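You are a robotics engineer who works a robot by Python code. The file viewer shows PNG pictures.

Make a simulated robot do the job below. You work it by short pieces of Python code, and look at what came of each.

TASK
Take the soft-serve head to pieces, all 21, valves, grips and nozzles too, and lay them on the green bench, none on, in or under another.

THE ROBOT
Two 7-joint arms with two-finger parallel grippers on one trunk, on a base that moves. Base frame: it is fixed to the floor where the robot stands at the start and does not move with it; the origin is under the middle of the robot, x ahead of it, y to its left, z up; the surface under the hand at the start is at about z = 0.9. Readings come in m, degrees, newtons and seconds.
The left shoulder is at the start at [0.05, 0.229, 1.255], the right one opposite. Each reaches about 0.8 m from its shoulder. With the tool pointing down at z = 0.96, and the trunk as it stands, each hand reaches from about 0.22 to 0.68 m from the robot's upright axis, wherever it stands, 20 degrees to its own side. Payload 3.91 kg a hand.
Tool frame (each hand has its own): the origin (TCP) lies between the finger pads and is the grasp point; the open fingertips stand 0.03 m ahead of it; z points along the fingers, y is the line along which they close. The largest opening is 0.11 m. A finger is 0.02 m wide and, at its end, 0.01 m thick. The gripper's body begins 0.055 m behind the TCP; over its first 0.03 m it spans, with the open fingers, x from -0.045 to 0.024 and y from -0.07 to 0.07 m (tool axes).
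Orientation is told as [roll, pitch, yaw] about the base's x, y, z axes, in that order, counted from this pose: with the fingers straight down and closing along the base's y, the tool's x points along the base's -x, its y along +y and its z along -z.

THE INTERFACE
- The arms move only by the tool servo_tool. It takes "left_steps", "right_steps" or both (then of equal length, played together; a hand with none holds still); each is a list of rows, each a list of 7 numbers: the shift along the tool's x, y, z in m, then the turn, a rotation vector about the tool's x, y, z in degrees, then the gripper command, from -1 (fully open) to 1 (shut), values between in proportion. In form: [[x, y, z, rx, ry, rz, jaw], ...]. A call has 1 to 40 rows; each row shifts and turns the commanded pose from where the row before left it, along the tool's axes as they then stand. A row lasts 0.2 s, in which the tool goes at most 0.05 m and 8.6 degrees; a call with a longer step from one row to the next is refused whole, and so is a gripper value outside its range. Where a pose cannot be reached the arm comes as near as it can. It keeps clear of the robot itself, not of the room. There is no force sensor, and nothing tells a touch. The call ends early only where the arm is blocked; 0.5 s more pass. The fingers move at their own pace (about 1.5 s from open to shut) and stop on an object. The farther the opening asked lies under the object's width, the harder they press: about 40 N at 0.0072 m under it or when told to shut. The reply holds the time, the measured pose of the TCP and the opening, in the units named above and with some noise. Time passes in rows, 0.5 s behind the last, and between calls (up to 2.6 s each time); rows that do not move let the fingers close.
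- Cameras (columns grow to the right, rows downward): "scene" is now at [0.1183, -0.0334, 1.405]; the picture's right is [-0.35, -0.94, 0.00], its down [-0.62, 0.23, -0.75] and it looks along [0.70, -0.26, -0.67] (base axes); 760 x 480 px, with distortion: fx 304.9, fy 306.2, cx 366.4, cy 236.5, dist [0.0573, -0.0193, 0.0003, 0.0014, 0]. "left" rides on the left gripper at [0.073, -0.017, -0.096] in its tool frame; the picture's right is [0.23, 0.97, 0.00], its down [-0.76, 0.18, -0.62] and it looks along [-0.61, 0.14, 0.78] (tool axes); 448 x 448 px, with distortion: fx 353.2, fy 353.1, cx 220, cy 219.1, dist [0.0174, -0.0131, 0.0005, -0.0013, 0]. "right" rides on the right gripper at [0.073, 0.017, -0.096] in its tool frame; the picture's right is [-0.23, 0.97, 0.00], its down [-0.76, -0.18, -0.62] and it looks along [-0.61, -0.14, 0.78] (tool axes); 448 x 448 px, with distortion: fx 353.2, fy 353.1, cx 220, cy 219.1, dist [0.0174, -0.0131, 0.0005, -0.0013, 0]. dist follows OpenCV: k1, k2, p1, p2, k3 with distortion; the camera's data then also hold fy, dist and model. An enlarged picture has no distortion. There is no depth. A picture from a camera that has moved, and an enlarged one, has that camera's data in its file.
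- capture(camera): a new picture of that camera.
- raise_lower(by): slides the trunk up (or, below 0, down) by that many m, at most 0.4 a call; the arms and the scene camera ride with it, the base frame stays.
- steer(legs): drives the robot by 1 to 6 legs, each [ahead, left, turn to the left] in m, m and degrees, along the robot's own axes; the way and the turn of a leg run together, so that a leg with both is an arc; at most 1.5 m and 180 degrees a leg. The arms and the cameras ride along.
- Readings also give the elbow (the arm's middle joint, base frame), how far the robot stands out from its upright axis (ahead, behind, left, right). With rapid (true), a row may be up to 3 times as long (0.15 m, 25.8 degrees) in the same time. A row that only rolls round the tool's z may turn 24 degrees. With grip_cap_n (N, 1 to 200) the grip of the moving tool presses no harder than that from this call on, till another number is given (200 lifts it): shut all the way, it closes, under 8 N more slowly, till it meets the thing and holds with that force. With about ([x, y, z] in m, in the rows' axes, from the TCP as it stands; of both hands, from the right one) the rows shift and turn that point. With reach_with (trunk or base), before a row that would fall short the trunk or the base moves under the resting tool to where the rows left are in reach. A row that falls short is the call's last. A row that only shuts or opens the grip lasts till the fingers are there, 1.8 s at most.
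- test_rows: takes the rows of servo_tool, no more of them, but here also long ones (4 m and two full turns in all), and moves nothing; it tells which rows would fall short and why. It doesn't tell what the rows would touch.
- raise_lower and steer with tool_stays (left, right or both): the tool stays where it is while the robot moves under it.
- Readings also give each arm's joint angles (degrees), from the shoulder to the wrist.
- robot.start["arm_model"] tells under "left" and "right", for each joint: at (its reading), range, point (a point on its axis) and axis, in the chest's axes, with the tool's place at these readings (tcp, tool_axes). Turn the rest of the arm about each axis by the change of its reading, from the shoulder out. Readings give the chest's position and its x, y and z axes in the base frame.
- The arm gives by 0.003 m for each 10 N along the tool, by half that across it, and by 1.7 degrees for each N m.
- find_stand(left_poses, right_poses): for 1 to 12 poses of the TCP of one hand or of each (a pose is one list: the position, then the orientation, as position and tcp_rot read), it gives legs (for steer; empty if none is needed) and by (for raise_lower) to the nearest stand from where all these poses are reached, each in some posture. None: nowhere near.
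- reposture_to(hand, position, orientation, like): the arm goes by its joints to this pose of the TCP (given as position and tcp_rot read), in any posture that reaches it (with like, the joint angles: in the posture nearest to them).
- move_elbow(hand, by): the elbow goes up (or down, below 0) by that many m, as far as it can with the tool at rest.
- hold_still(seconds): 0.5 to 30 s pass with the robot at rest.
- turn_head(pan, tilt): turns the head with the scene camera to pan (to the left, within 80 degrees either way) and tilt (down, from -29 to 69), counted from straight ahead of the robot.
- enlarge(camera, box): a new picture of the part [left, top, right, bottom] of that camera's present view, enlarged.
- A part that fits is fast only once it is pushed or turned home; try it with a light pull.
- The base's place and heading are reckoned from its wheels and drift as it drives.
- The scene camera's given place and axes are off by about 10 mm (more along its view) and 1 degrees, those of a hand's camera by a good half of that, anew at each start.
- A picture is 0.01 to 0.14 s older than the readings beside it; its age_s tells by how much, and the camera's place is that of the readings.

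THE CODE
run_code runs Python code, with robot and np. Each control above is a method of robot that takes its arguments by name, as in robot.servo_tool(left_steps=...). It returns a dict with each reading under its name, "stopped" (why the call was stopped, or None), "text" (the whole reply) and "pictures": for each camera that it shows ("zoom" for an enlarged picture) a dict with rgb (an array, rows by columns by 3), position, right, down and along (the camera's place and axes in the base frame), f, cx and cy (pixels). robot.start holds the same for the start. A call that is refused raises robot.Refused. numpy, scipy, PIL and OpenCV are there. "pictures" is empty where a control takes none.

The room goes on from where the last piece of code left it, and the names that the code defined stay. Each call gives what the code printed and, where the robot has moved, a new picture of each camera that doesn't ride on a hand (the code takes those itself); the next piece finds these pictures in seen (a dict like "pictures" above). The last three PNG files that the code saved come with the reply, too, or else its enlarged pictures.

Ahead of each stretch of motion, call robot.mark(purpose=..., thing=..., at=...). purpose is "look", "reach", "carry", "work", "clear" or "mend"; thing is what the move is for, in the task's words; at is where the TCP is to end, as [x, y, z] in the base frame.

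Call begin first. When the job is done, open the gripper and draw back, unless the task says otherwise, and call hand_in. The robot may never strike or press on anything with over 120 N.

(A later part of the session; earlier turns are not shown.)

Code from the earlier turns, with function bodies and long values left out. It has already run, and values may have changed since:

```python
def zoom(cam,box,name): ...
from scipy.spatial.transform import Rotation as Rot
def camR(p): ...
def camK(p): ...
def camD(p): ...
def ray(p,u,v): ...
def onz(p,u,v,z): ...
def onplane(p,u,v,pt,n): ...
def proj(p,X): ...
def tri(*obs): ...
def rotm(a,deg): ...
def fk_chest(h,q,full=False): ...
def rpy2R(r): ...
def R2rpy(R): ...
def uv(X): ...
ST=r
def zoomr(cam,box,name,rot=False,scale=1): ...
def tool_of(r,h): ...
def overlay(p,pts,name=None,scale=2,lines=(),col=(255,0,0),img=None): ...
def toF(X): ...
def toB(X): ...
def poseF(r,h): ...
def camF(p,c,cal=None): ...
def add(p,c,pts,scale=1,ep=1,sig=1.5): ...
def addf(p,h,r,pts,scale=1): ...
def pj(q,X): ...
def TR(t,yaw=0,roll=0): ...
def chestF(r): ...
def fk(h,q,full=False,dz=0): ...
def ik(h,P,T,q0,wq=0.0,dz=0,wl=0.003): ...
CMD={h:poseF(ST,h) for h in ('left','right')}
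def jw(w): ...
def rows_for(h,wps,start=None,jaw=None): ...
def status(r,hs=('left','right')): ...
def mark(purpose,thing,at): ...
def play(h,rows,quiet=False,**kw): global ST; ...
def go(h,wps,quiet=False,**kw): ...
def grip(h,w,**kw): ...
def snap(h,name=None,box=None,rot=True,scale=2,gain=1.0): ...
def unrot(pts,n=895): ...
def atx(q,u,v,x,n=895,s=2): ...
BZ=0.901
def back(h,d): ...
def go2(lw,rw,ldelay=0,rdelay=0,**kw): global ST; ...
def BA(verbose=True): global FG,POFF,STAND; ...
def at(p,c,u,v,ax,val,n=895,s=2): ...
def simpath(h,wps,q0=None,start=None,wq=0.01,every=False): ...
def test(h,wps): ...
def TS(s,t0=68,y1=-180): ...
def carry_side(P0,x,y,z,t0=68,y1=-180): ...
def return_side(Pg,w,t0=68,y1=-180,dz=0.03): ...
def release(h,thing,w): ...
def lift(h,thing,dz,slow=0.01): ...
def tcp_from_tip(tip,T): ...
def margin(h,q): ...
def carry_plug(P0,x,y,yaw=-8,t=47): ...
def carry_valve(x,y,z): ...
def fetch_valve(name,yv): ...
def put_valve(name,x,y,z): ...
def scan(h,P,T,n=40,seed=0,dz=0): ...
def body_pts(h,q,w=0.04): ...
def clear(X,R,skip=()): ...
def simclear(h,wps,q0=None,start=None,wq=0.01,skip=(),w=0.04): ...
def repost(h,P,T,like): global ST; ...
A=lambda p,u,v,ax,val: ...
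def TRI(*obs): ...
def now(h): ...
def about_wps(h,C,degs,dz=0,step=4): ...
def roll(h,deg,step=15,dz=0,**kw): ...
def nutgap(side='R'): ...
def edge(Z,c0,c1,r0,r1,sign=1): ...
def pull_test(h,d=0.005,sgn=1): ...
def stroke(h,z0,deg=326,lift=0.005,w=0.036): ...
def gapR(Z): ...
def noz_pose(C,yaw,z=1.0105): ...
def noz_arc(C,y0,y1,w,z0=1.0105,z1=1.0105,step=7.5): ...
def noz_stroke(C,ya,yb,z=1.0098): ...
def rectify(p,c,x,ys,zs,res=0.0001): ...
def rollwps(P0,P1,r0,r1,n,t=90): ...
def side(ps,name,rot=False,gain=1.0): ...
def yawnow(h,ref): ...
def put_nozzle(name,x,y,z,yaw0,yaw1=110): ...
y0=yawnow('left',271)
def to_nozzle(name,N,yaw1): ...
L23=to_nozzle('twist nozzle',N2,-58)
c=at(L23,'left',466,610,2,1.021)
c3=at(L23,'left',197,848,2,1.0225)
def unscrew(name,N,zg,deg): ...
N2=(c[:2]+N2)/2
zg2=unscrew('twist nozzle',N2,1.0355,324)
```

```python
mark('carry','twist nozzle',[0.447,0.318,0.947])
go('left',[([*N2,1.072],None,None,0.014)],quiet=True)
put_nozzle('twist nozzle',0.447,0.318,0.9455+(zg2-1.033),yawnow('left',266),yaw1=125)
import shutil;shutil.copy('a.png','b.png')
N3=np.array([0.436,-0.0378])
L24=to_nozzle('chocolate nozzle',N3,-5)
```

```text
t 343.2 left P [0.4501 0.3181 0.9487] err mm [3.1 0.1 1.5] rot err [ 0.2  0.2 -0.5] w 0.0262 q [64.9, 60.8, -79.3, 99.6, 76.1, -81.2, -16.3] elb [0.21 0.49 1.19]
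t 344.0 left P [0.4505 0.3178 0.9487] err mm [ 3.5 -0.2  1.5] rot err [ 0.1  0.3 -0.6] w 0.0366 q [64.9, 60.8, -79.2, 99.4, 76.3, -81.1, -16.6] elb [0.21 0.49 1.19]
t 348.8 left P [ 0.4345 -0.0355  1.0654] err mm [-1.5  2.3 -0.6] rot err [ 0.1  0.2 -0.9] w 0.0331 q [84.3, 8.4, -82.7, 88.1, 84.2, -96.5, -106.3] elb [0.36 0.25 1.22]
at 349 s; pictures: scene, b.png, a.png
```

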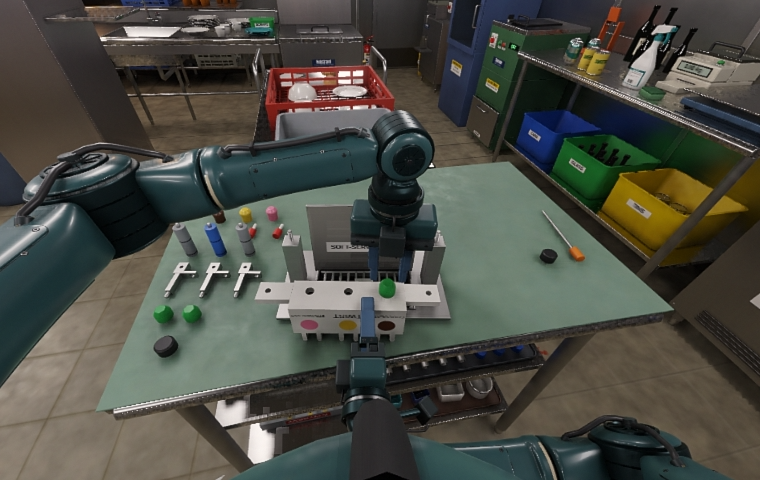

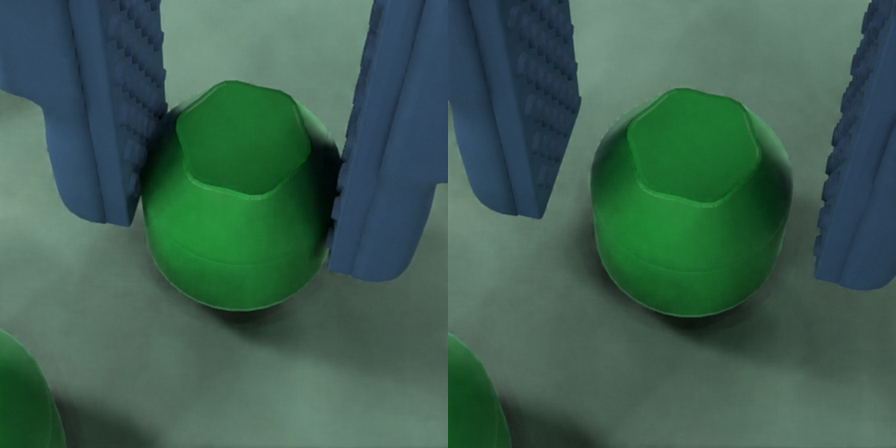

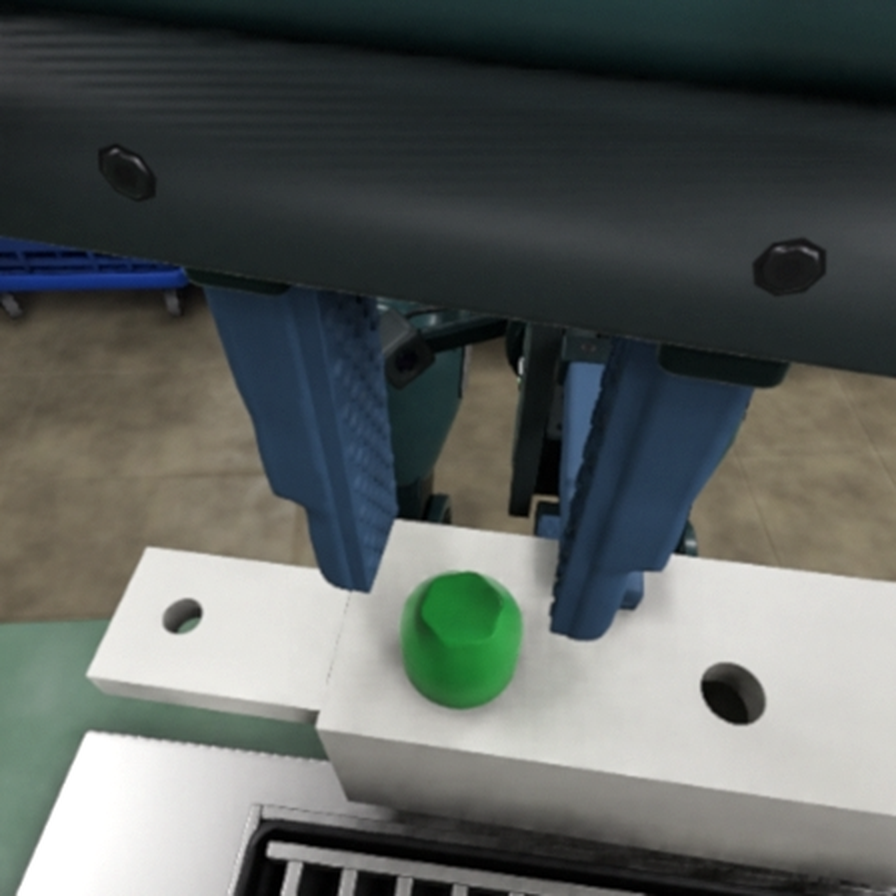

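```python
c=at(L24,'left',462,606,2,1.0225);print(c)
N3=(c[:2]+N3)/2+[0,-0.0005]
zg3=unscrew('chocolate nozzle',N3,1.0365,215)
```

```text
[ 0.4355 -0.0377  1.0225]
t 350.0 left P [ 0.4341 -0.0377  1.0374] err mm [-1.7  0.5  0.9] rot err [ 0.1  0.1 -0.8] w 0.0327 q [81.6, 8.4, -84.5, 87.8, 81.6, -94.0, -106.6] elb [0.36 0.25 1.21]
t 350.6 left P [ 0.4342 -0.0376  1.0374] err mm [-1.5  0.7  0.9] rot err [ 0.1  0.2 -0.8] w 0.0261 q [81.6, 8.4, -84.5, 87.7, 81.6, -94.0, -106.7] elb [0.36 0.25 1.21]
t 353.3 left P [ 0.435  -0.0362  1.0405] err mm [-0.8  2.1  1.2] rot err [ 0.1 -0.  -0.3] w 0.0262 q [73.8, 7.2, -75.1, 88.0, 73.1, -101.8, 107.2] elb [0.35 0.25 1.18]
t 354.0 left P [ 0.4335 -0.0384  1.0452] err mm [-2.3 -0.1  0.9] rot err [ 0.  -0.  -0.6] w 0.0262 q [74.2, 7.0, -74.7, 88.1, 73.5, -102.4, 107.1] elb [0.35 0.25 1.18]
right P [ 0.3868 -0.0031  0.9615] err mm [-0.2  1.9  0.1] rot err [ 0.2 -0.1 -0.3] w 0.0698 q [29.9, 17.2, -93.5, 105.6, -61.1, -91.9, 3.1] elb [ 0.2 -0.3  1. ]
at 354 s; pictures: scene, e.png
```

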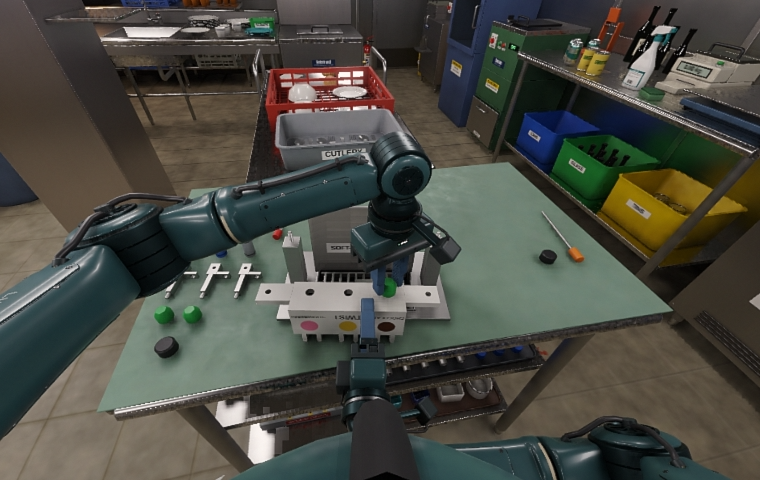

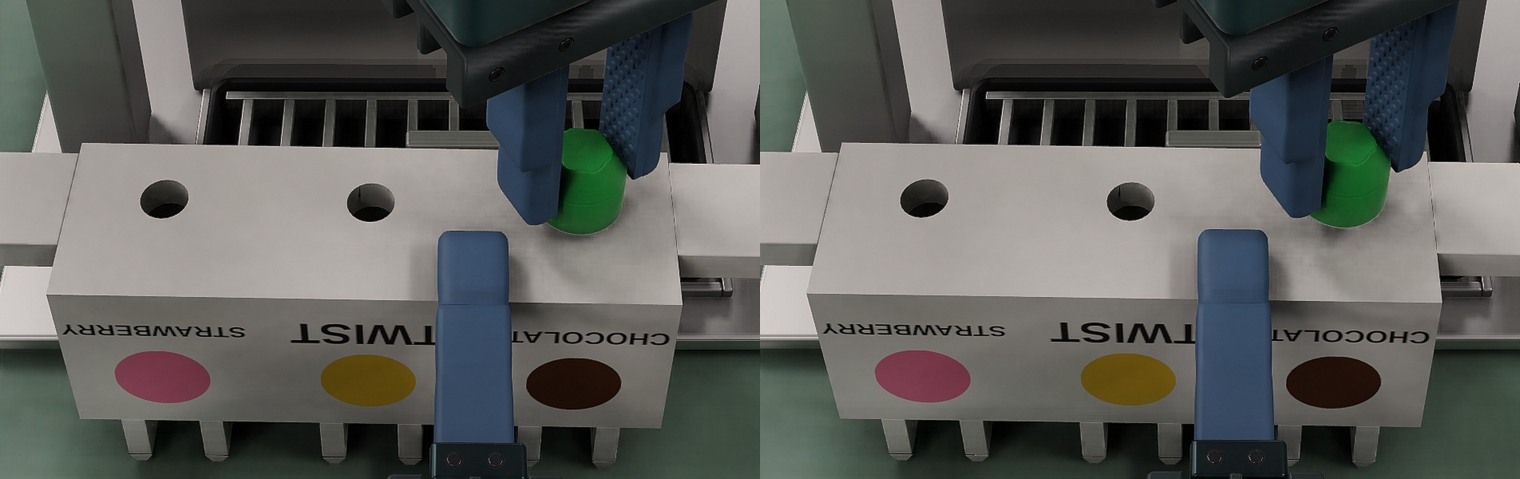

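```python
mark('carry','chocolate nozzle',[0.447,0.266,0.947])
go('left',[([N3[0]+0.0007,N3[1],1.052],None,None,0.004)]);r=ST
zr=poseF(r,'right')[0][2];print(zr)
assert zr<0.9635
go('left',[([*N3,1.075],None,None,0.014)],quiet=True)
put_nozzle('chocolate nozzle',0.447,0.266,0.945+(zg3-1.033-0.0015),yawnow('left',210),yaw1=150)
go('left',[(CMD['left'][0]+[0,0,0.035],None,None,0.018)],quiet=True)
ZH2=zoomr('scene',[240,195,470,350],'b.png')
```

```text
t 354.9 left P [ 0.4348 -0.0365  1.0527] err mm [-1.7  1.7  0.7] rot err [ 0.2  0.1 -0.8] w 0.0262 q [77.0, 7.4, -76.4, 88.1, 76.5, -101.2, 107.7] elb [0.36 0.25 1.19]
0.9615
t 359.0 left P [0.4467 0.2667 0.9496] err mm [-0.3  0.7  1.7] rot err [-0.1  0.2 -0.6] w 0.0261 q [65.4, 55.1, -79.6, 102.0, 74.5, -83.3, 16.4] elb [0.23 0.47 1.18]
t 359.8 left P [0.447  0.2666 0.9495] err mm [-0.   0.6  1.6] rot err [-0.1  0.2 -0.6] w 0.0353 q [65.4, 55.1, -79.6, 101.9, 74.5, -83.3, 16.4] elb [0.23 0.47 1.18]
at 361 s; pictures: scene, a.png, b.png
```

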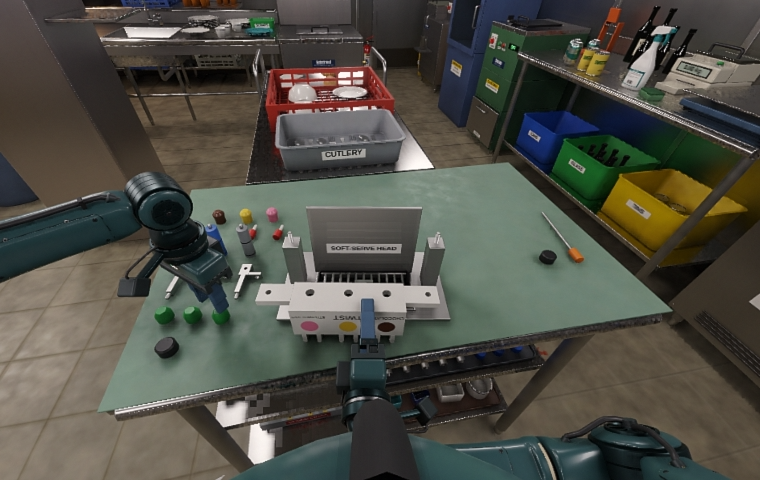

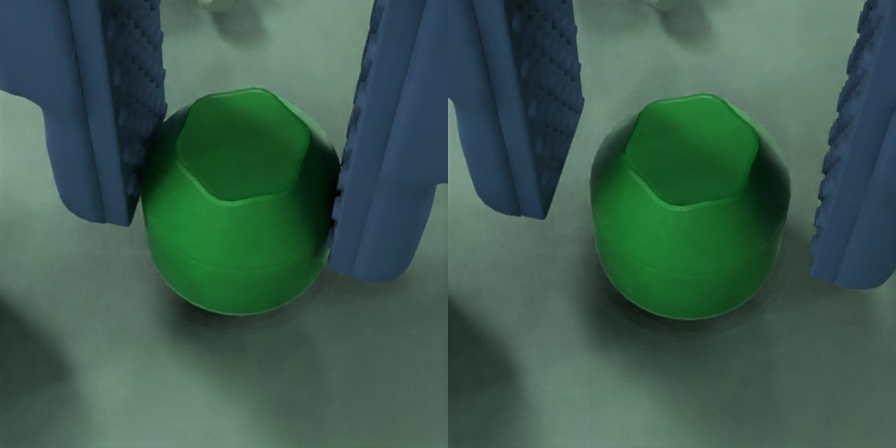

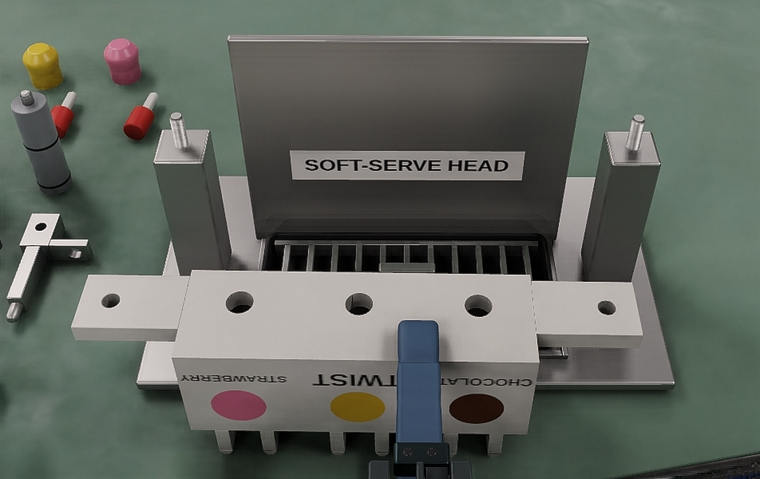

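```python
HX,HY=0.533,-0.377
wp=[([0.387,-0.01,0.995],None,None,0.015),([0.40,-0.12,1.02],TR(68,0,-90),None,0.035,6),([0.425,-0.27,1.03],TR(35,0,-90),None,0.035,6),([0.46,-0.375,1.025],TR(8,0,-90),None,0.035,6),([HX,HY,0.995],TR(0,0,-90),None,0.025,6),([HX,HY,0.976],None,None,0.008)]
simpath('right',wp);r=test('right',wp)
# head corners against the stand along the way
Pn,Tn=poseF(ST,'right')
HC=np.array([[x,y,z] for x in (0.402,0.460) for y in (-0.067,0.123) for z in (0.925,0.997)]+[[x,y,z] for x in (0.42,0.456) for y in np.linspace(-0.125,0.18,14) for z in (0.985,0.997)]+[[x,y,0.899] for x in (0.402,0.422) for y in (-0.055,0.11)])
HL=(HC-Pn)@Tn
BOX={'posts':([0.517,-0.15,0.9],[0.548,0.15,1.05]),'back':([0.555,-0.106,0.9],[0.562,0.106,1.092]),'plate':([0.442,-0.165,0.9],[0.625,0.165,0.912]),'tray':([0.464,-0.096,0.9],[0.55,0.097,0.93]),'nutR':([0.588,-0.431,0.9],[0.62,-0.399,0.925])}
P,T=CMD['right']
for w in wp:
    rows,_,_=rows_for('right',[w],start=(P,T),jaw=1);c=(9,'')
    for r_ in rows:
        P=P+T@np.array(r_[:3]);T=T@Rot.from_rotvec(np.radians(r_[3:6])).as_matrix();c=min(c,clear(P+HL@T.T,np.zeros(len(HL))))
    print(np.round(P,3),c)
```

```text
[ 0.387 -0.01   0.995] [ 17.  18. -78. 113. -68. -81.  -8.] err 0.0 elb [ 0.14 -0.3   0.97] wr [ 0.2  -0.01  1.  ]
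[ 0.4  -0.12  1.02] [ 10.  32. -54. 136. -31. -80. -29.] err 0.0 elb [ 0.11 -0.38  0.99] wr [ 0.22 -0.12  1.09]
[ 0.425 -0.27   1.03 ] [ 22.  60. -29. 133.  39. -84. -40.] err 0.0 elb [ 0.13 -0.49  1.11] wr [ 0.32 -0.27  1.19]
[ 0.46  -0.375  1.025] [ 49.  65. -46. 102.  71. -92. -61.] err 0.0 elb [ 0.16 -0.5   1.17] wr [ 0.43 -0.37  1.21]
[ 0.533 -0.377  0.995] [ 68.  51. -67.  74.  75. -91. -71.] err 0.0 elb [ 0.24 -0.46  1.19] wr [ 0.53 -0.38  1.18]
[ 0.533 -0.377  0.976] [ 71.  51. -75.  73.  79. -86. -70.] err 0.0 elb [ 0.24 -0.46  1.19] wr [ 0.53 -0.38  1.17]
25 every row is in reach
[ 0.387 -0.01   0.995] (np.float64(0.00728732614275579), 'tray')
[ 0.4  -0.12  1.02] (np.float64(0.027872074771020095), 'tray')
[ 0.425 -0.27   1.03 ] (np.float64(0.021710253790429346), 'posts')
[ 0.46  -0.375  1.025] (np.float64(0.016051171222490224), 'posts')
[ 0.533 -0.377  0.995] (np.float64(0.019455741525873947), 'nutR')
[ 0.533 -0.377  0.976] (np.float64(0.0016767533028482218), 'bench')
at 361 s; pictures: scene
```

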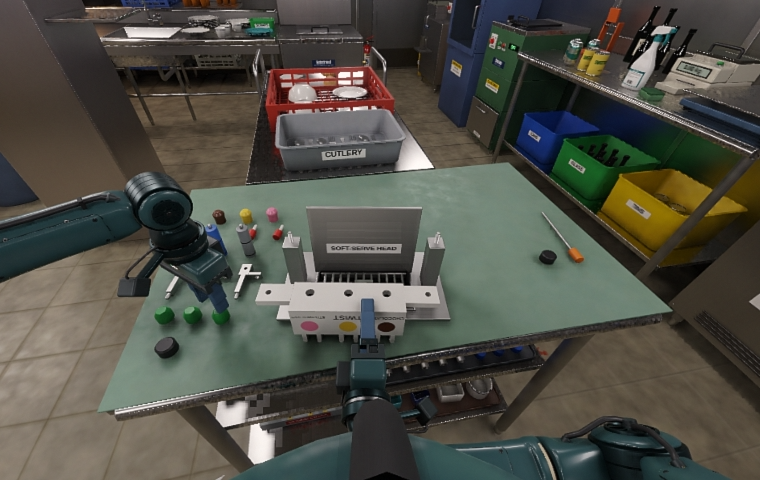

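```python
wp[2]=([0.418,-0.27,1.03],TR(35,0,-90),None,0.035,6);wp[3]=([0.452,-0.377,1.025],TR(8,0,-90),None,0.035,6);wp[-1]=([HX,HY,0.978],None,None,0.008)
mark('carry','soft-serve head body',[HX,HY,0.972])
go('right',wp)
R16=snap('right','a.png',rot=False,gain=1.2);ZP=zoomr('scene',[430,210,640,345],'b.png')
```

```text
t 366.0 right P [ 0.5319 -0.379   0.9759] err mm [-1.1 -2.  -2.1] rot err [-0.2  0.  -0.5] w 0.0698 q [61.6, 49.2, -59.6, 73.3, 70.1, -92.3, -71.1] elb [ 0.24 -0.45  1.16]
at 366 s; pictures: scene, a.png, b.png
```

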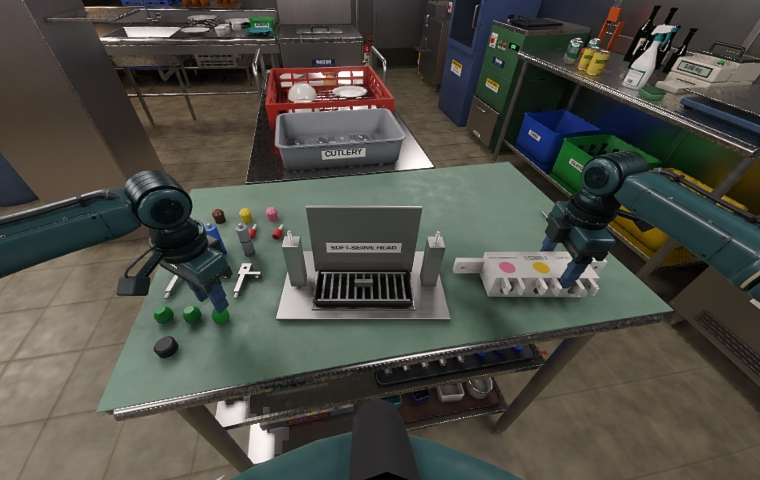

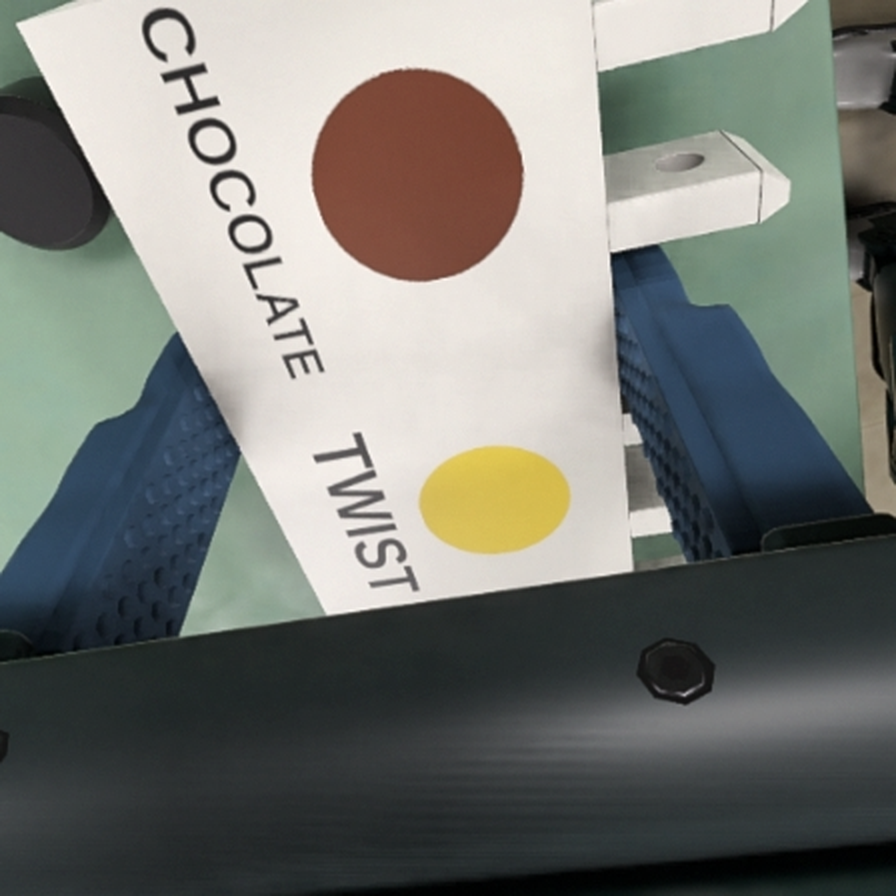

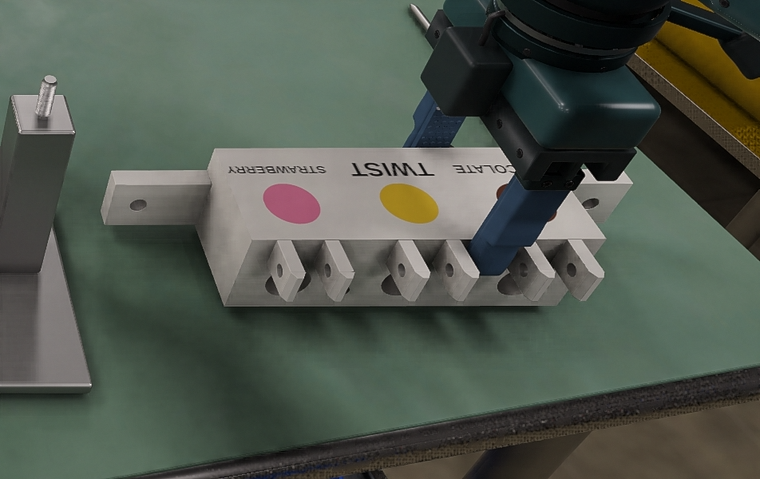

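```python
r=go('right',[([HX,HY,0.9702],None,None,0.003)])
za=robot.enlarge(camera='scene',box=[430,230,620,330])['pictures']['zoom']
mark('clear','soft-serve head body',[HX,HY,1.01])
r=grip('right',0.084)
zb=robot.enlarge(camera='scene',box=[430,230,620,330])['pictures']['zoom'];side([za,zb],'a.png')
go('right',[([HX,HY,1.008],None,None,0.02)])
```

```text
t 366.9 right P [ 0.5319 -0.3768  0.9706] err mm [-1.1  0.2  0.4] rot err [ 0.5 -0.1 -0.6] w 0.0698 q [60.8, 49.1, -59.5, 72.8, 70.3, -91.3, -71.5] elb [ 0.24 -0.45  1.16]
t 367.9 right P [ 0.5316 -0.3764  0.9702] err mm [-1.4  0.6 -0. ] rot err [-0.  -0.1 -0.6] w 0.0837 q [60.8, 49.1, -59.6, 73.0, 69.9, -91.3, -71.3] elb [ 0.24 -0.45  1.16]
t 369.4 right P [ 0.5336 -0.3788  1.007 ] err mm [ 0.6 -1.8 -1. ] rot err [-0.1 -0.1 -0.6] w 0.0837 q [64.0, 49.7, -58.3, 74.6, 70.9, -96.0, -70.6] elb [ 0.24 -0.46  1.17]
at 369 s; pictures: scene, a.png
```

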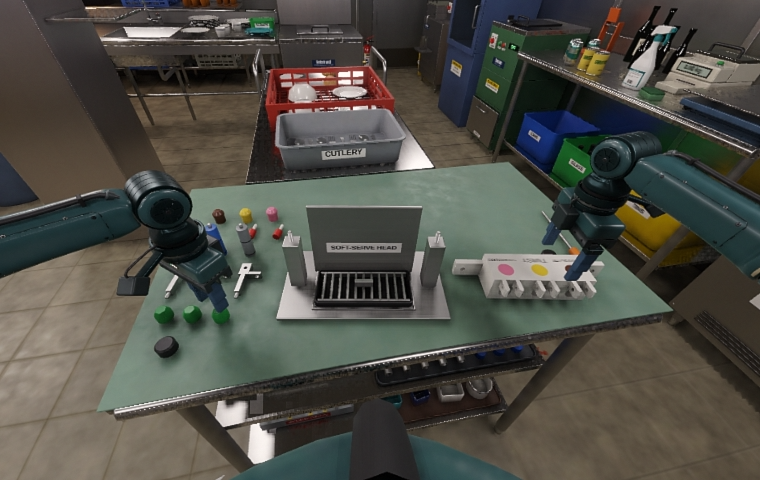

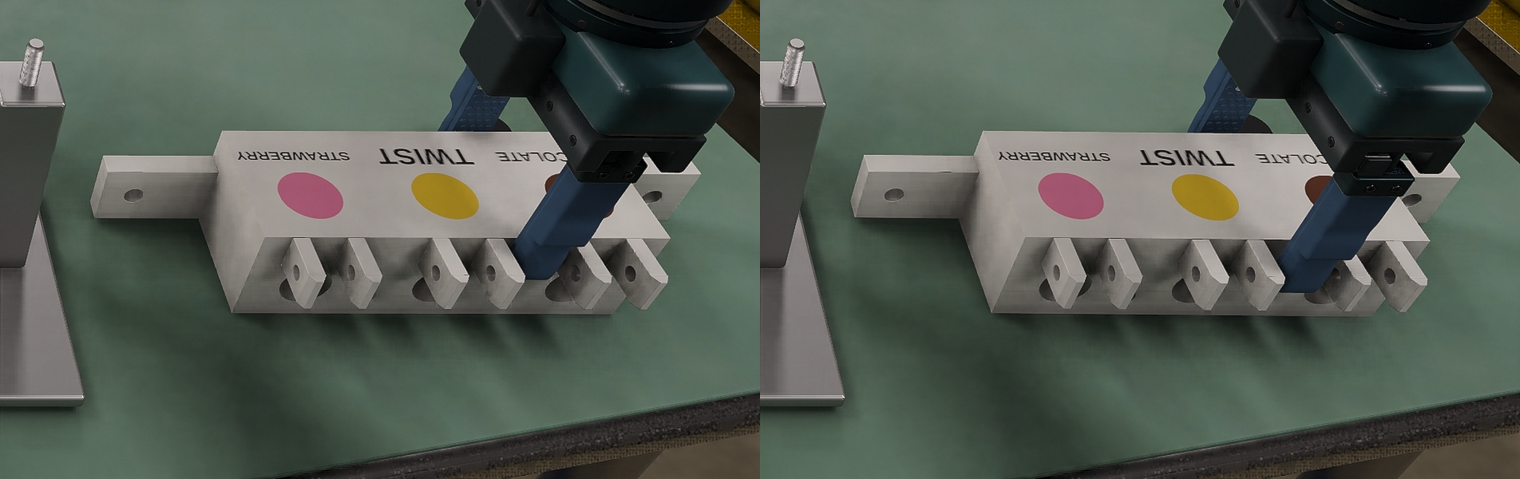

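```python
BOX['headR']=([0.468,-0.497,0.9],[0.572,-0.19,0.959])
TGR=TR(40,0);Pg=tcp_from_tip([0.511,0.0012,0.935],TGR)
wp=[([0.455,-0.23,1.05],TR(18,50),0.056,0.045,8.5),([0.435,-0.05,1.03],TR(36,10),None,0.045,8.5),(Pg-0.04*TGR[:,2],TGR,None,0.03)]
simclear('right',wp,w=0.056);r=test('right',wp+[(Pg,None)])
mark('reach','drip grate',Pg)
if 'every row' in r['text']:
    go('right',wp);R17=snap('right','a.png',gain=1.5)
```

```text
[ 0.455 -0.23   1.05 ] [ 69.  60. -69. 113.  82. -78.  -0.] err 0.0 margin 21 clear 0.025 headR elb [ 0.21 -0.49  1.2 ]
[ 0.435 -0.05   1.03 ] [ 69.  30. -84. 123.  37. -89.  79.] err 0.0 margin 19 clear 0.035 posts elb [ 0.31 -0.37  1.16]
[0.466 0.001 0.989] [ 69.  16. -92. 108.  29. -90.  92.] err 0.0 margin 25 clear 0.024 posts elb [ 0.33 -0.3   1.15]
16 every row is in reach
t 372.8 right P [0.4688 0.0022 0.9889] err mm [2.8 1.  0.3] rot err [-0.2 -0.1 -0.5] w 0.0556 q [48.8, 13.0, -70.8, 107.1, 12.5, -97.6, 72.4] elb [ 0.28 -0.28  1.06]
at 373 s; pictures: scene, a.png
```

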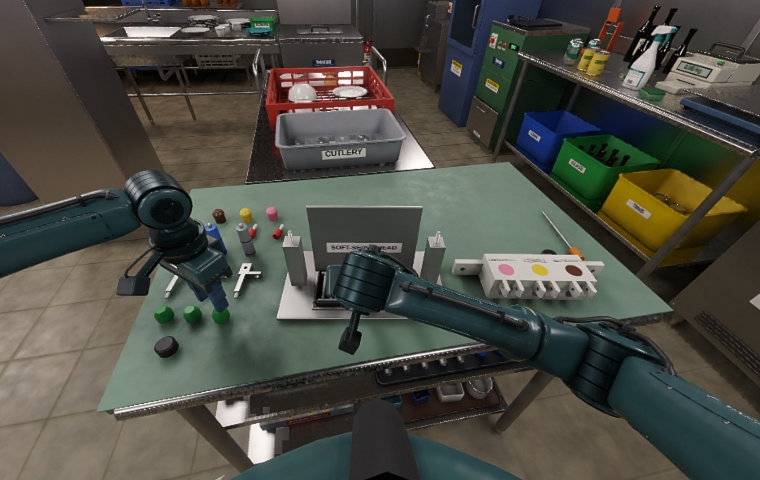

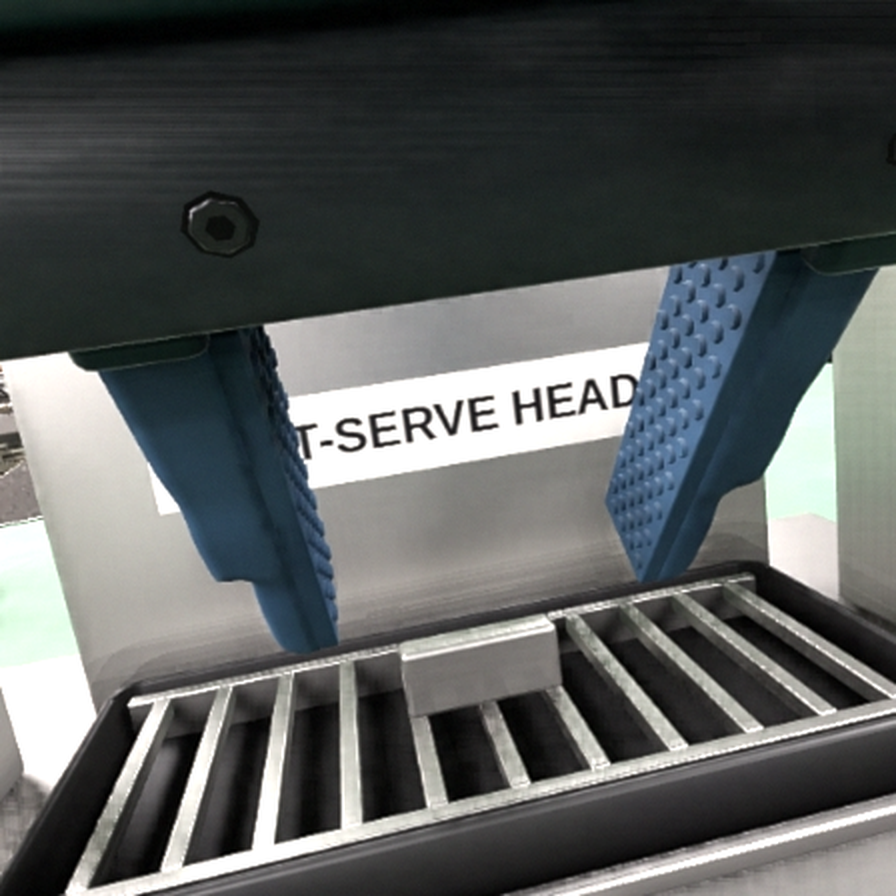

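```python
print([at(R17,'right',*p,0,0.504) for p in [(403,660),(555,630),(411,717),(561,684)]])
go('right',[(Pg-0.012*TGR[:,2],None,0.05,0.015),(Pg,None,None,0.006)])
r=grip('right',0);zgr=poseF(r,'right')[0][2]
assert 0.031<r['right_width']<0.04
mark('work','drip grate',Pg+[0,0,0.045])
go('right',[(Pg+[0,0,0.008],None,None,0.004),(Pg+[-0.004,0,0.045],None,None,0.013)])
R18=snap('right','a.png',gain=1.5);L25=snap('left','b.png',gain=1.3)
```

```text
[array([0.504 , 0.0191, 0.9405]), array([ 0.504 , -0.0164,  0.9401]), array([0.504 , 0.0194, 0.9263]), array([ 0.504 , -0.0164,  0.9264])]
t 374.1 right P [0.4944 0.0008 0.9566] err mm [ 2.7 -0.4 -1.4] rot err [-0.2 -0.1 -0.3] w 0.0497 q [48.6, 12.9, -72.1, 99.3, 12.0, -89.7, 71.8] elb [ 0.28 -0.28  1.06]
t 374.8 right P [0.4942 0.0009 0.9569] err mm [ 2.5 -0.3 -1.1] rot err [-0.2 -0.1 -0.3] w 0.0357 q [48.6, 12.9, -72.0, 99.3, 12.0, -89.7, 71.8] elb [ 0.28 -0.28  1.06]
t 376.3 right P [0.4891 0.0008 1.001 ] err mm [ 1.3 -0.4 -2. ] rot err [-0.2 -0.1 -0.3] w 0.0352 q [52.1, 12.5, -69.6, 103.8, 15.6, -96.1, 70.8] elb [ 0.29 -0.28  1.07]
at 376 s; pictures: scene, a.png, b.png
```

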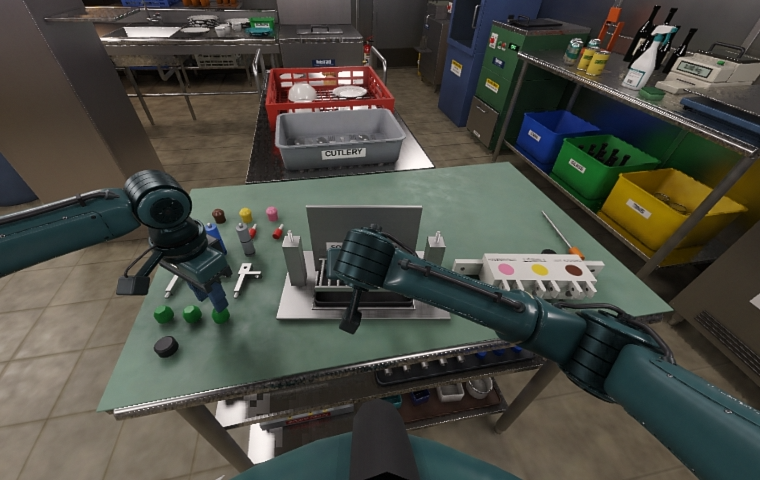

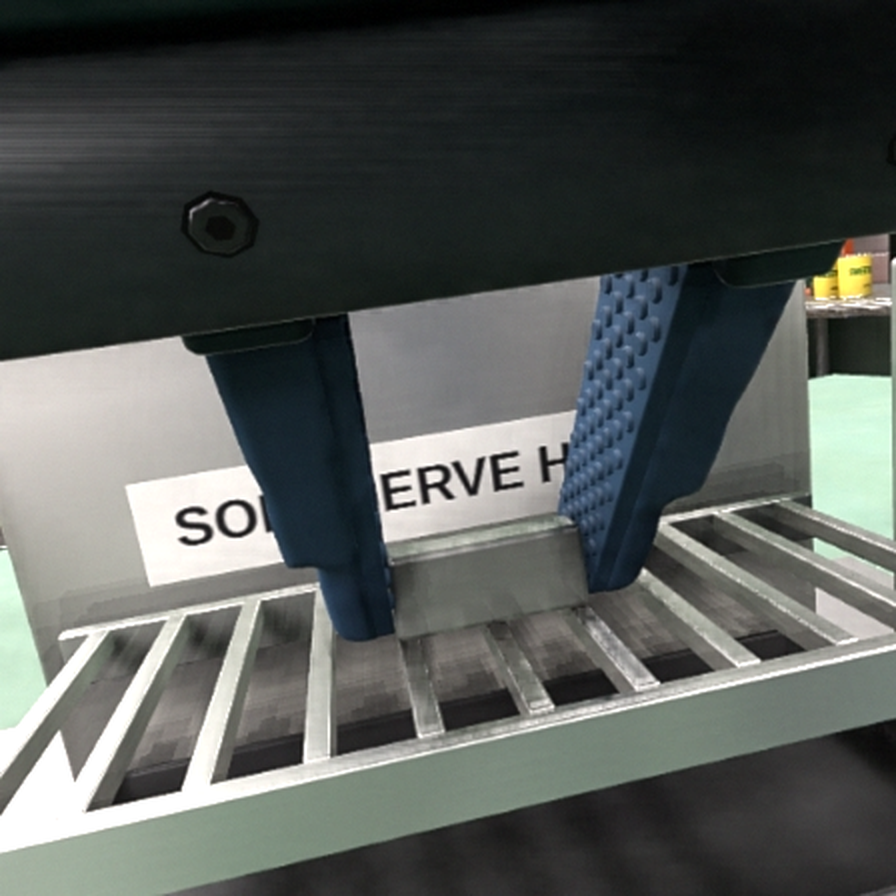

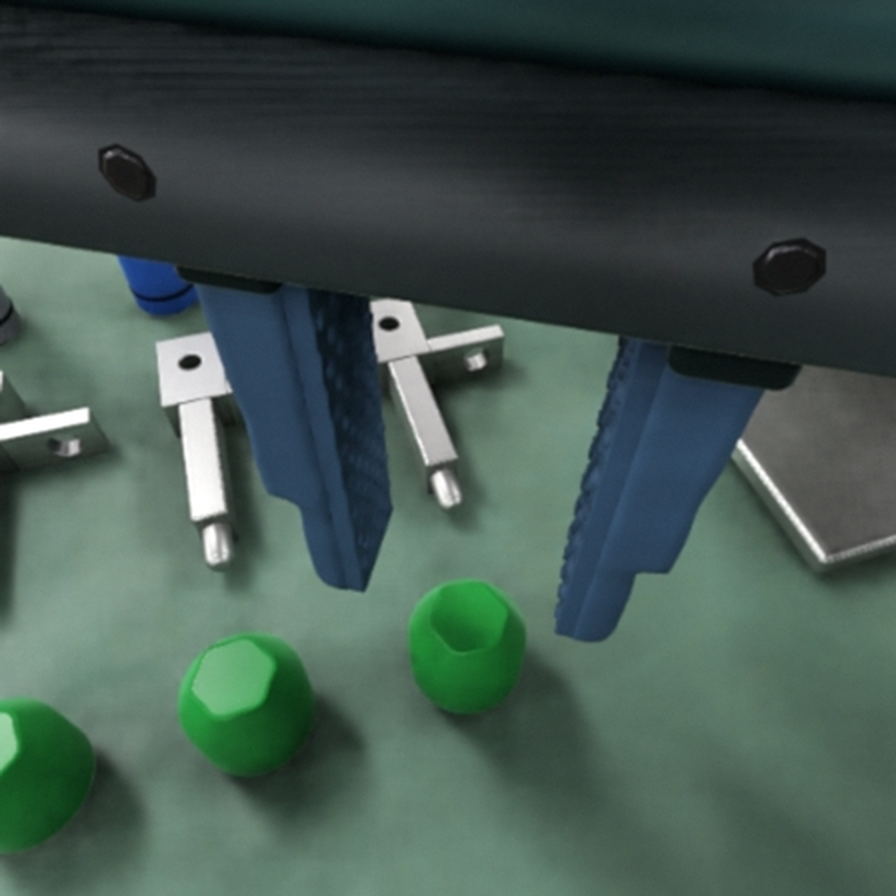

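```python
Pn=poseF(ST,'right')[0]
a=at(R18,'right',448,771,0,Pn[0]-0.023);b=at(R18,'right',448,826,0,Pn[0]-0.023);print(a,b,Pn[2]-b[2])
GOFF=Pn[2]-b[2]
GX,GY=0.738,-0.30
wp=[([0.445,-0.06,1.03],None,None,0.03),([0.445,-0.24,1.05],None),([0.52,-0.30,1.055],None),([0.70,GY,1.03],None),([GX,GY,0.985],None,None,0.025),([GX,GY,BZ+GOFF+0.005],None,None,0.012)]
simclear('right',wp);r=test('right',wp+[([GX,GY,BZ+GOFF-0.002],None)])
mark('carry','drip grate',[GX,GY,BZ+GOFF])
if 'every row' in r['text']:
    go('right',wp);snap('right','a.png',gain=1.3);ZT2=zoomr('scene',[290,235,440,330],'b.png')
```

```text
[0.4661 0.0177 0.9679] [0.4661 0.0189 0.9596] 0.041426274251436745
[ 0.445 -0.06   1.03 ] [ 59.  27. -75. 122.  26. -99.  80.] err 0.0 margin 16 clear 0.017 posts elb [ 0.3  -0.35  1.11]
[ 0.445 -0.24   1.05 ] [ 65.  66. -75. 133.  40. -75.  70.] err 0.0 margin 11 clear 0.045 posts elb [ 0.18 -0.5   1.2 ]
[ 0.52  -0.3    1.055] [ 67.  66. -73. 115.  48. -64.  54.] err 0.0 margin 17 clear 0.063 headR elb [ 0.18 -0.51  1.2 ]
[ 0.7  -0.3   1.03] [ 72.  37. -71.  63.  55. -54.  29.] err 0.0 margin 37 clear 0.062 headR elb [ 0.3  -0.4   1.18]
[ 0.738 -0.3    0.985] [ 71.  26. -69.  41.  58. -46.  18.] err 0.0 margin 39 clear 0.046 headR elb [ 0.32 -0.35  1.17]
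[ 0.738 -0.3    0.947] [ 67.  22. -67.  35.  57. -42.  14.] err 0.0 margin 33 clear 0.017 bench elb [ 0.32 -0.33  1.15]
24 every row is in reach
t 381.2 right P [ 0.7367 -0.3018  0.9458] err mm [-1.3 -1.8 -1.6] rot err [-0.2  0.1 -0.3] w 0.0352 q [63.5, 20.2, -51.6, 34.7, 46.0, -44.9, 10.9] elb [ 0.32 -0.32  1.13]
at 381 s; pictures: scene, a.png, b.png
```

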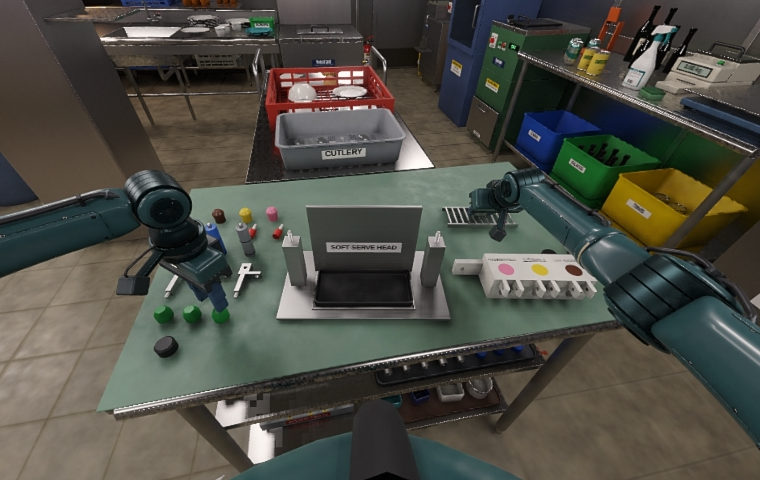

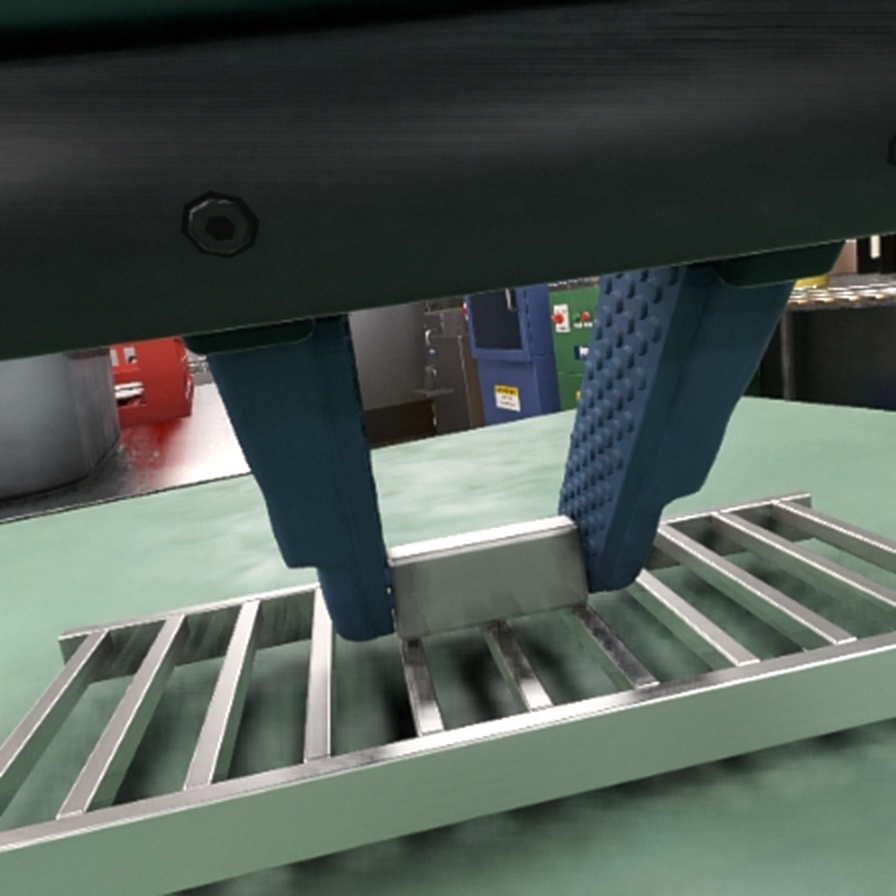

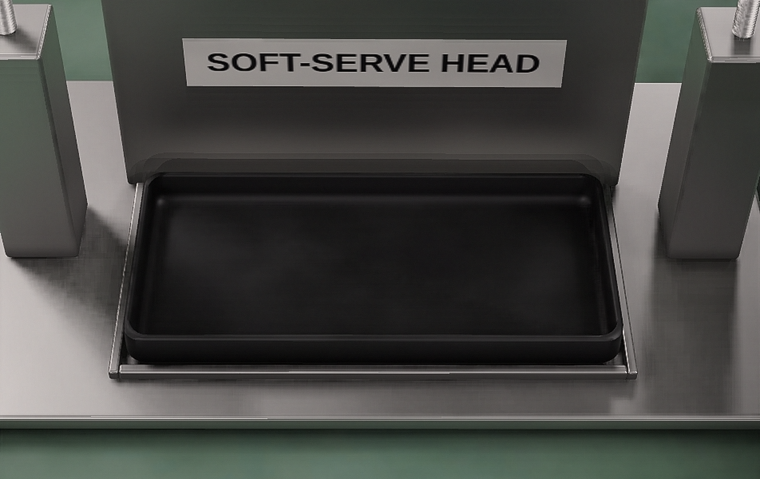

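```python
go('right',[([GX,GY,BZ+GOFF-0.0008],None,None,0.003)])
za=robot.capture(camera='right')['pictures']['right']
mark('clear','drip grate',[GX-0.025,GY,0.98])
grip('right',0.05,quiet=True)
zb=robot.capture(camera='right')['pictures']['right'];side([za,zb],'b.png',True,1.3)
go('right',[([GX-0.015,GY,0.985],None,None,0.02)],quiet=True)
TT=TR(32,0);Pg=tcp_from_tip([0.503,-0.092,0.9205],TT)
wp=[([0.60,-0.29,1.05],TR(38,0),0.024),([0.46,-0.22,1.05],TR(34,0)),([0.44,-0.11,1.02],TT),(Pg-0.04*TT[:,2],None,None,0.03)]
simclear('right',wp,w=0.024);r=test('right',wp+[(Pg,None)])
mark('reach','drip tray',Pg)
if 'every row' in r['text']:
    go('right',wp);R19=snap('right','a.png',gain=2.0)
```

```text
t 382.0 right P [ 0.7371 -0.3028  0.9424] err mm [-0.9 -2.8  0.8] rot err [-0.3 -0.1 -0.5] w 0.0352 q [63.4, 19.5, -51.5, 33.1, 46.1, -43.9, 10.1] elb [ 0.32 -0.32  1.13]
[ 0.6  -0.29  1.05] [ 57.  48. -53.  95.  46. -71.  38.] err 0.0 margin 44 clear 0.046 headR elb [ 0.23 -0.45  1.15]
[ 0.46 -0.22  1.05] [ 56.  56. -62. 127.  45. -84.  63.] err 0.0 margin 17 clear 0.056 posts elb [ 0.21 -0.48  1.16]
[ 0.44 -0.11  1.02] [ 64.  37. -78. 124.  39. -93.  79.] err 0.0 margin 17 clear 0.04 posts elb [ 0.28 -0.4   1.15]
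[ 0.466 -0.092  0.98 ] [ 65.  33. -84. 114.  36. -86.  80.] err 0.0 margin 25 clear 0.019 tray elb [ 0.29 -0.38  1.14]
14 every row is in reach
t 386.6 right P [ 0.4677 -0.0896  0.9775] err mm [ 1.8  2.4 -2.4] rot err [-0.3  0.  -0.5] w 0.0242 q [48.4, 28.7, -65.6, 113.9, 26.5, -93.9, 67.8] elb [ 0.26 -0.36  1.07]
at 387 s; pictures: scene, b.png, a.png
```

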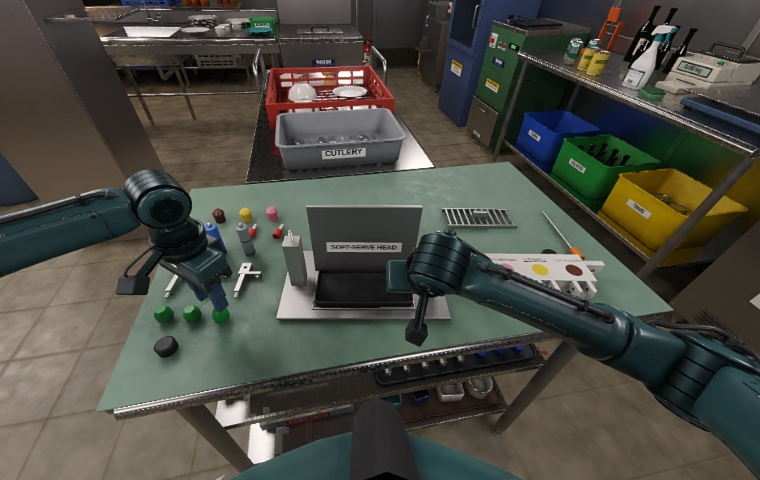

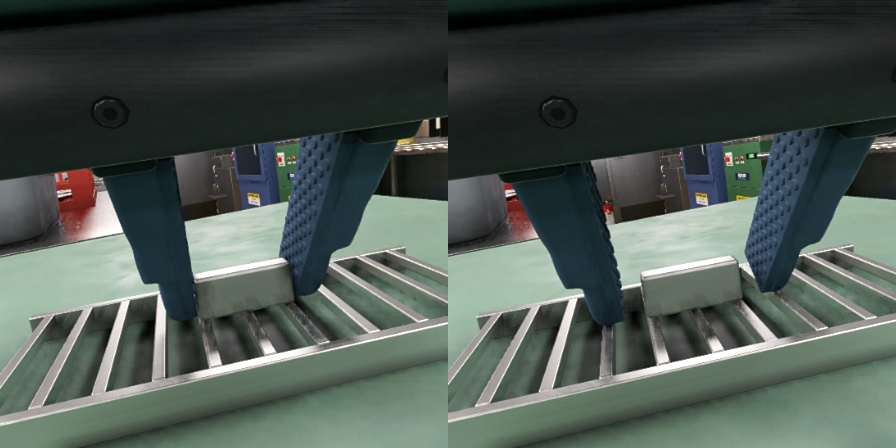

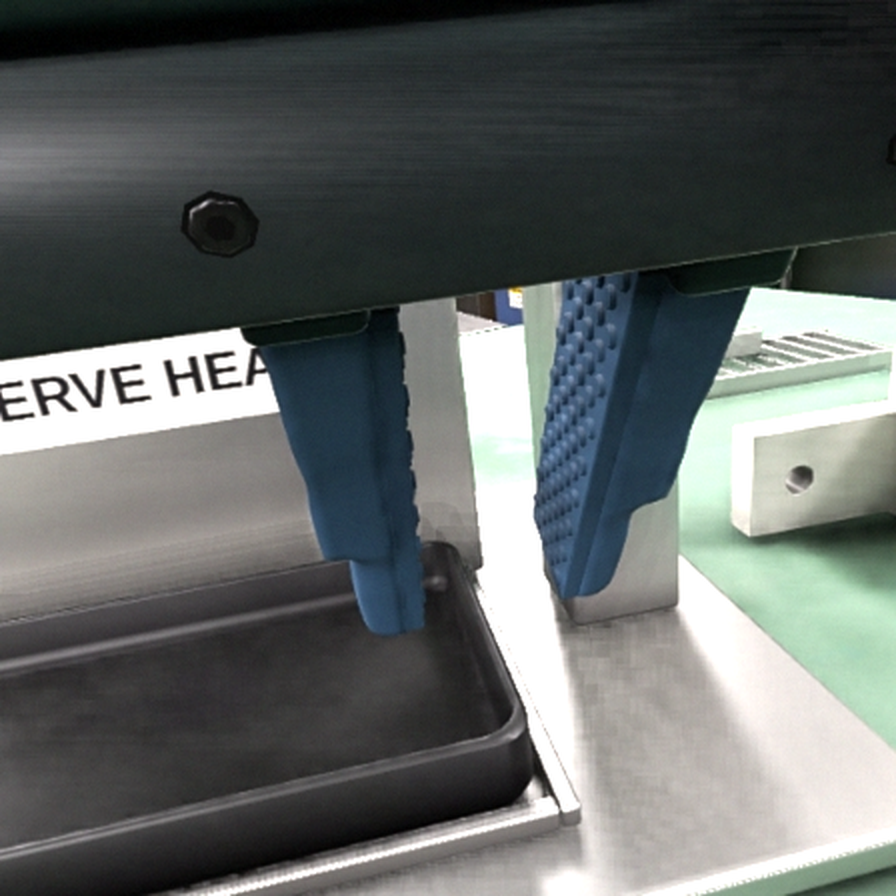

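```python
q=camF(ZT2,'scene')
for z in (0.922,0.925,0.928):
    print(z,'front',onz(q,560,337,z)[0],at(R19,'right',300,783,2,z)[0],'rear',onz(q,560,176,z)[0],at(R19,'right',200,592,2,z)[0],'right',onz(q,612,260,z)[1],at(R19,'right',487,635,2,z))
print('plate corner/rim',at(R19,'right',578,821,2,0.908),at(R19,'right',575,803,0,0.4605),'tray foot',at(R19,'right',480,812,0,0.467))
print('post foot',at(R19,'right',577,625,0,0.5175),at(R19,'right',678,606,0,0.5175))
```

```text
0.922 front 0.47039070153451 0.4718266062091264 rear 0.5521539524622046 0.5556109423742748 right -0.09411728503030106 [ 0.5059 -0.0925  0.922 ]
0.925 front 0.46821991745290353 0.4685112395460883 rear 0.5494812029049692 0.5497517687725464 right -0.0935100526934978 [ 0.5015 -0.0918  0.925 ]
0.928 front 0.46604913337129705 0.4651958728830502 rear 0.546808453347734 0.543892595170818 right -0.09290282035669455 [ 0.4972 -0.091   0.928 ]
plate corner/rim [ 0.4614 -0.0983  0.908 ] [ 0.4605 -0.0976  0.9135] tray foot [ 0.467  -0.0806  0.9099]
post foot [ 0.5175 -0.1191  0.9114] [ 0.5175 -0.1479  0.9108]
at 387 s; pictures: none, as the robot has not moved
```

```python
print(BOX)
r=robot.capture(camera='scene')
from PIL import Image
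Image.fromarray(r['pictures']['scene']['rgb']).resize((1520,960),Image.LANCZOS).save('sc.png')
pr=snap('right','r1.png')
print(now('right'), now('left'))
```

```text
{'posts': ([0.517, -0.15, 0.9], [0.548, 0.15, 1.05]), 'back': ([0.555, -0.106, 0.9], [0.562, 0.106, 1.092]), 'plate': ([0.442, -0.165, 0.9], [0.625, 0.165, 0.912]), 'tray': ([0.464, -0.096, 0.9], [0.55, 0.097, 0.93]), 'nutR': ([0.588, -0.431, 0.9], [0.62, -0.399, 0.925]), 'headR': ([0.468, -0.497, 0.9], [0.572, -0.19, 0.959])}
right now [ 0.4681 -0.0896  0.9786] err [ 2.2  2.4 -1.3] [-0.3 -0.  -0.5]
left now [0.4467 0.2674 0.9834] err [-0.3  1.4  0.5] [-0.   0.1 -0.6]
(array([ 0.4681, -0.0896,  0.9786]), array([[-0.8476,  0.0087,  0.5306],
       [ 0.0046,  0.9999, -0.009 ],
       [-0.5306, -0.0052, -0.8476]])) (array([0.4467, 0.2674, 0.9834]), array([[-0.8605,  0.5095, -0.0011],
       [ 0.5095,  0.8605, -0.0002],
       [ 0.0008, -0.0008, -1.    ]]))
at 387 s; pictures: sc.png, r1.png
```

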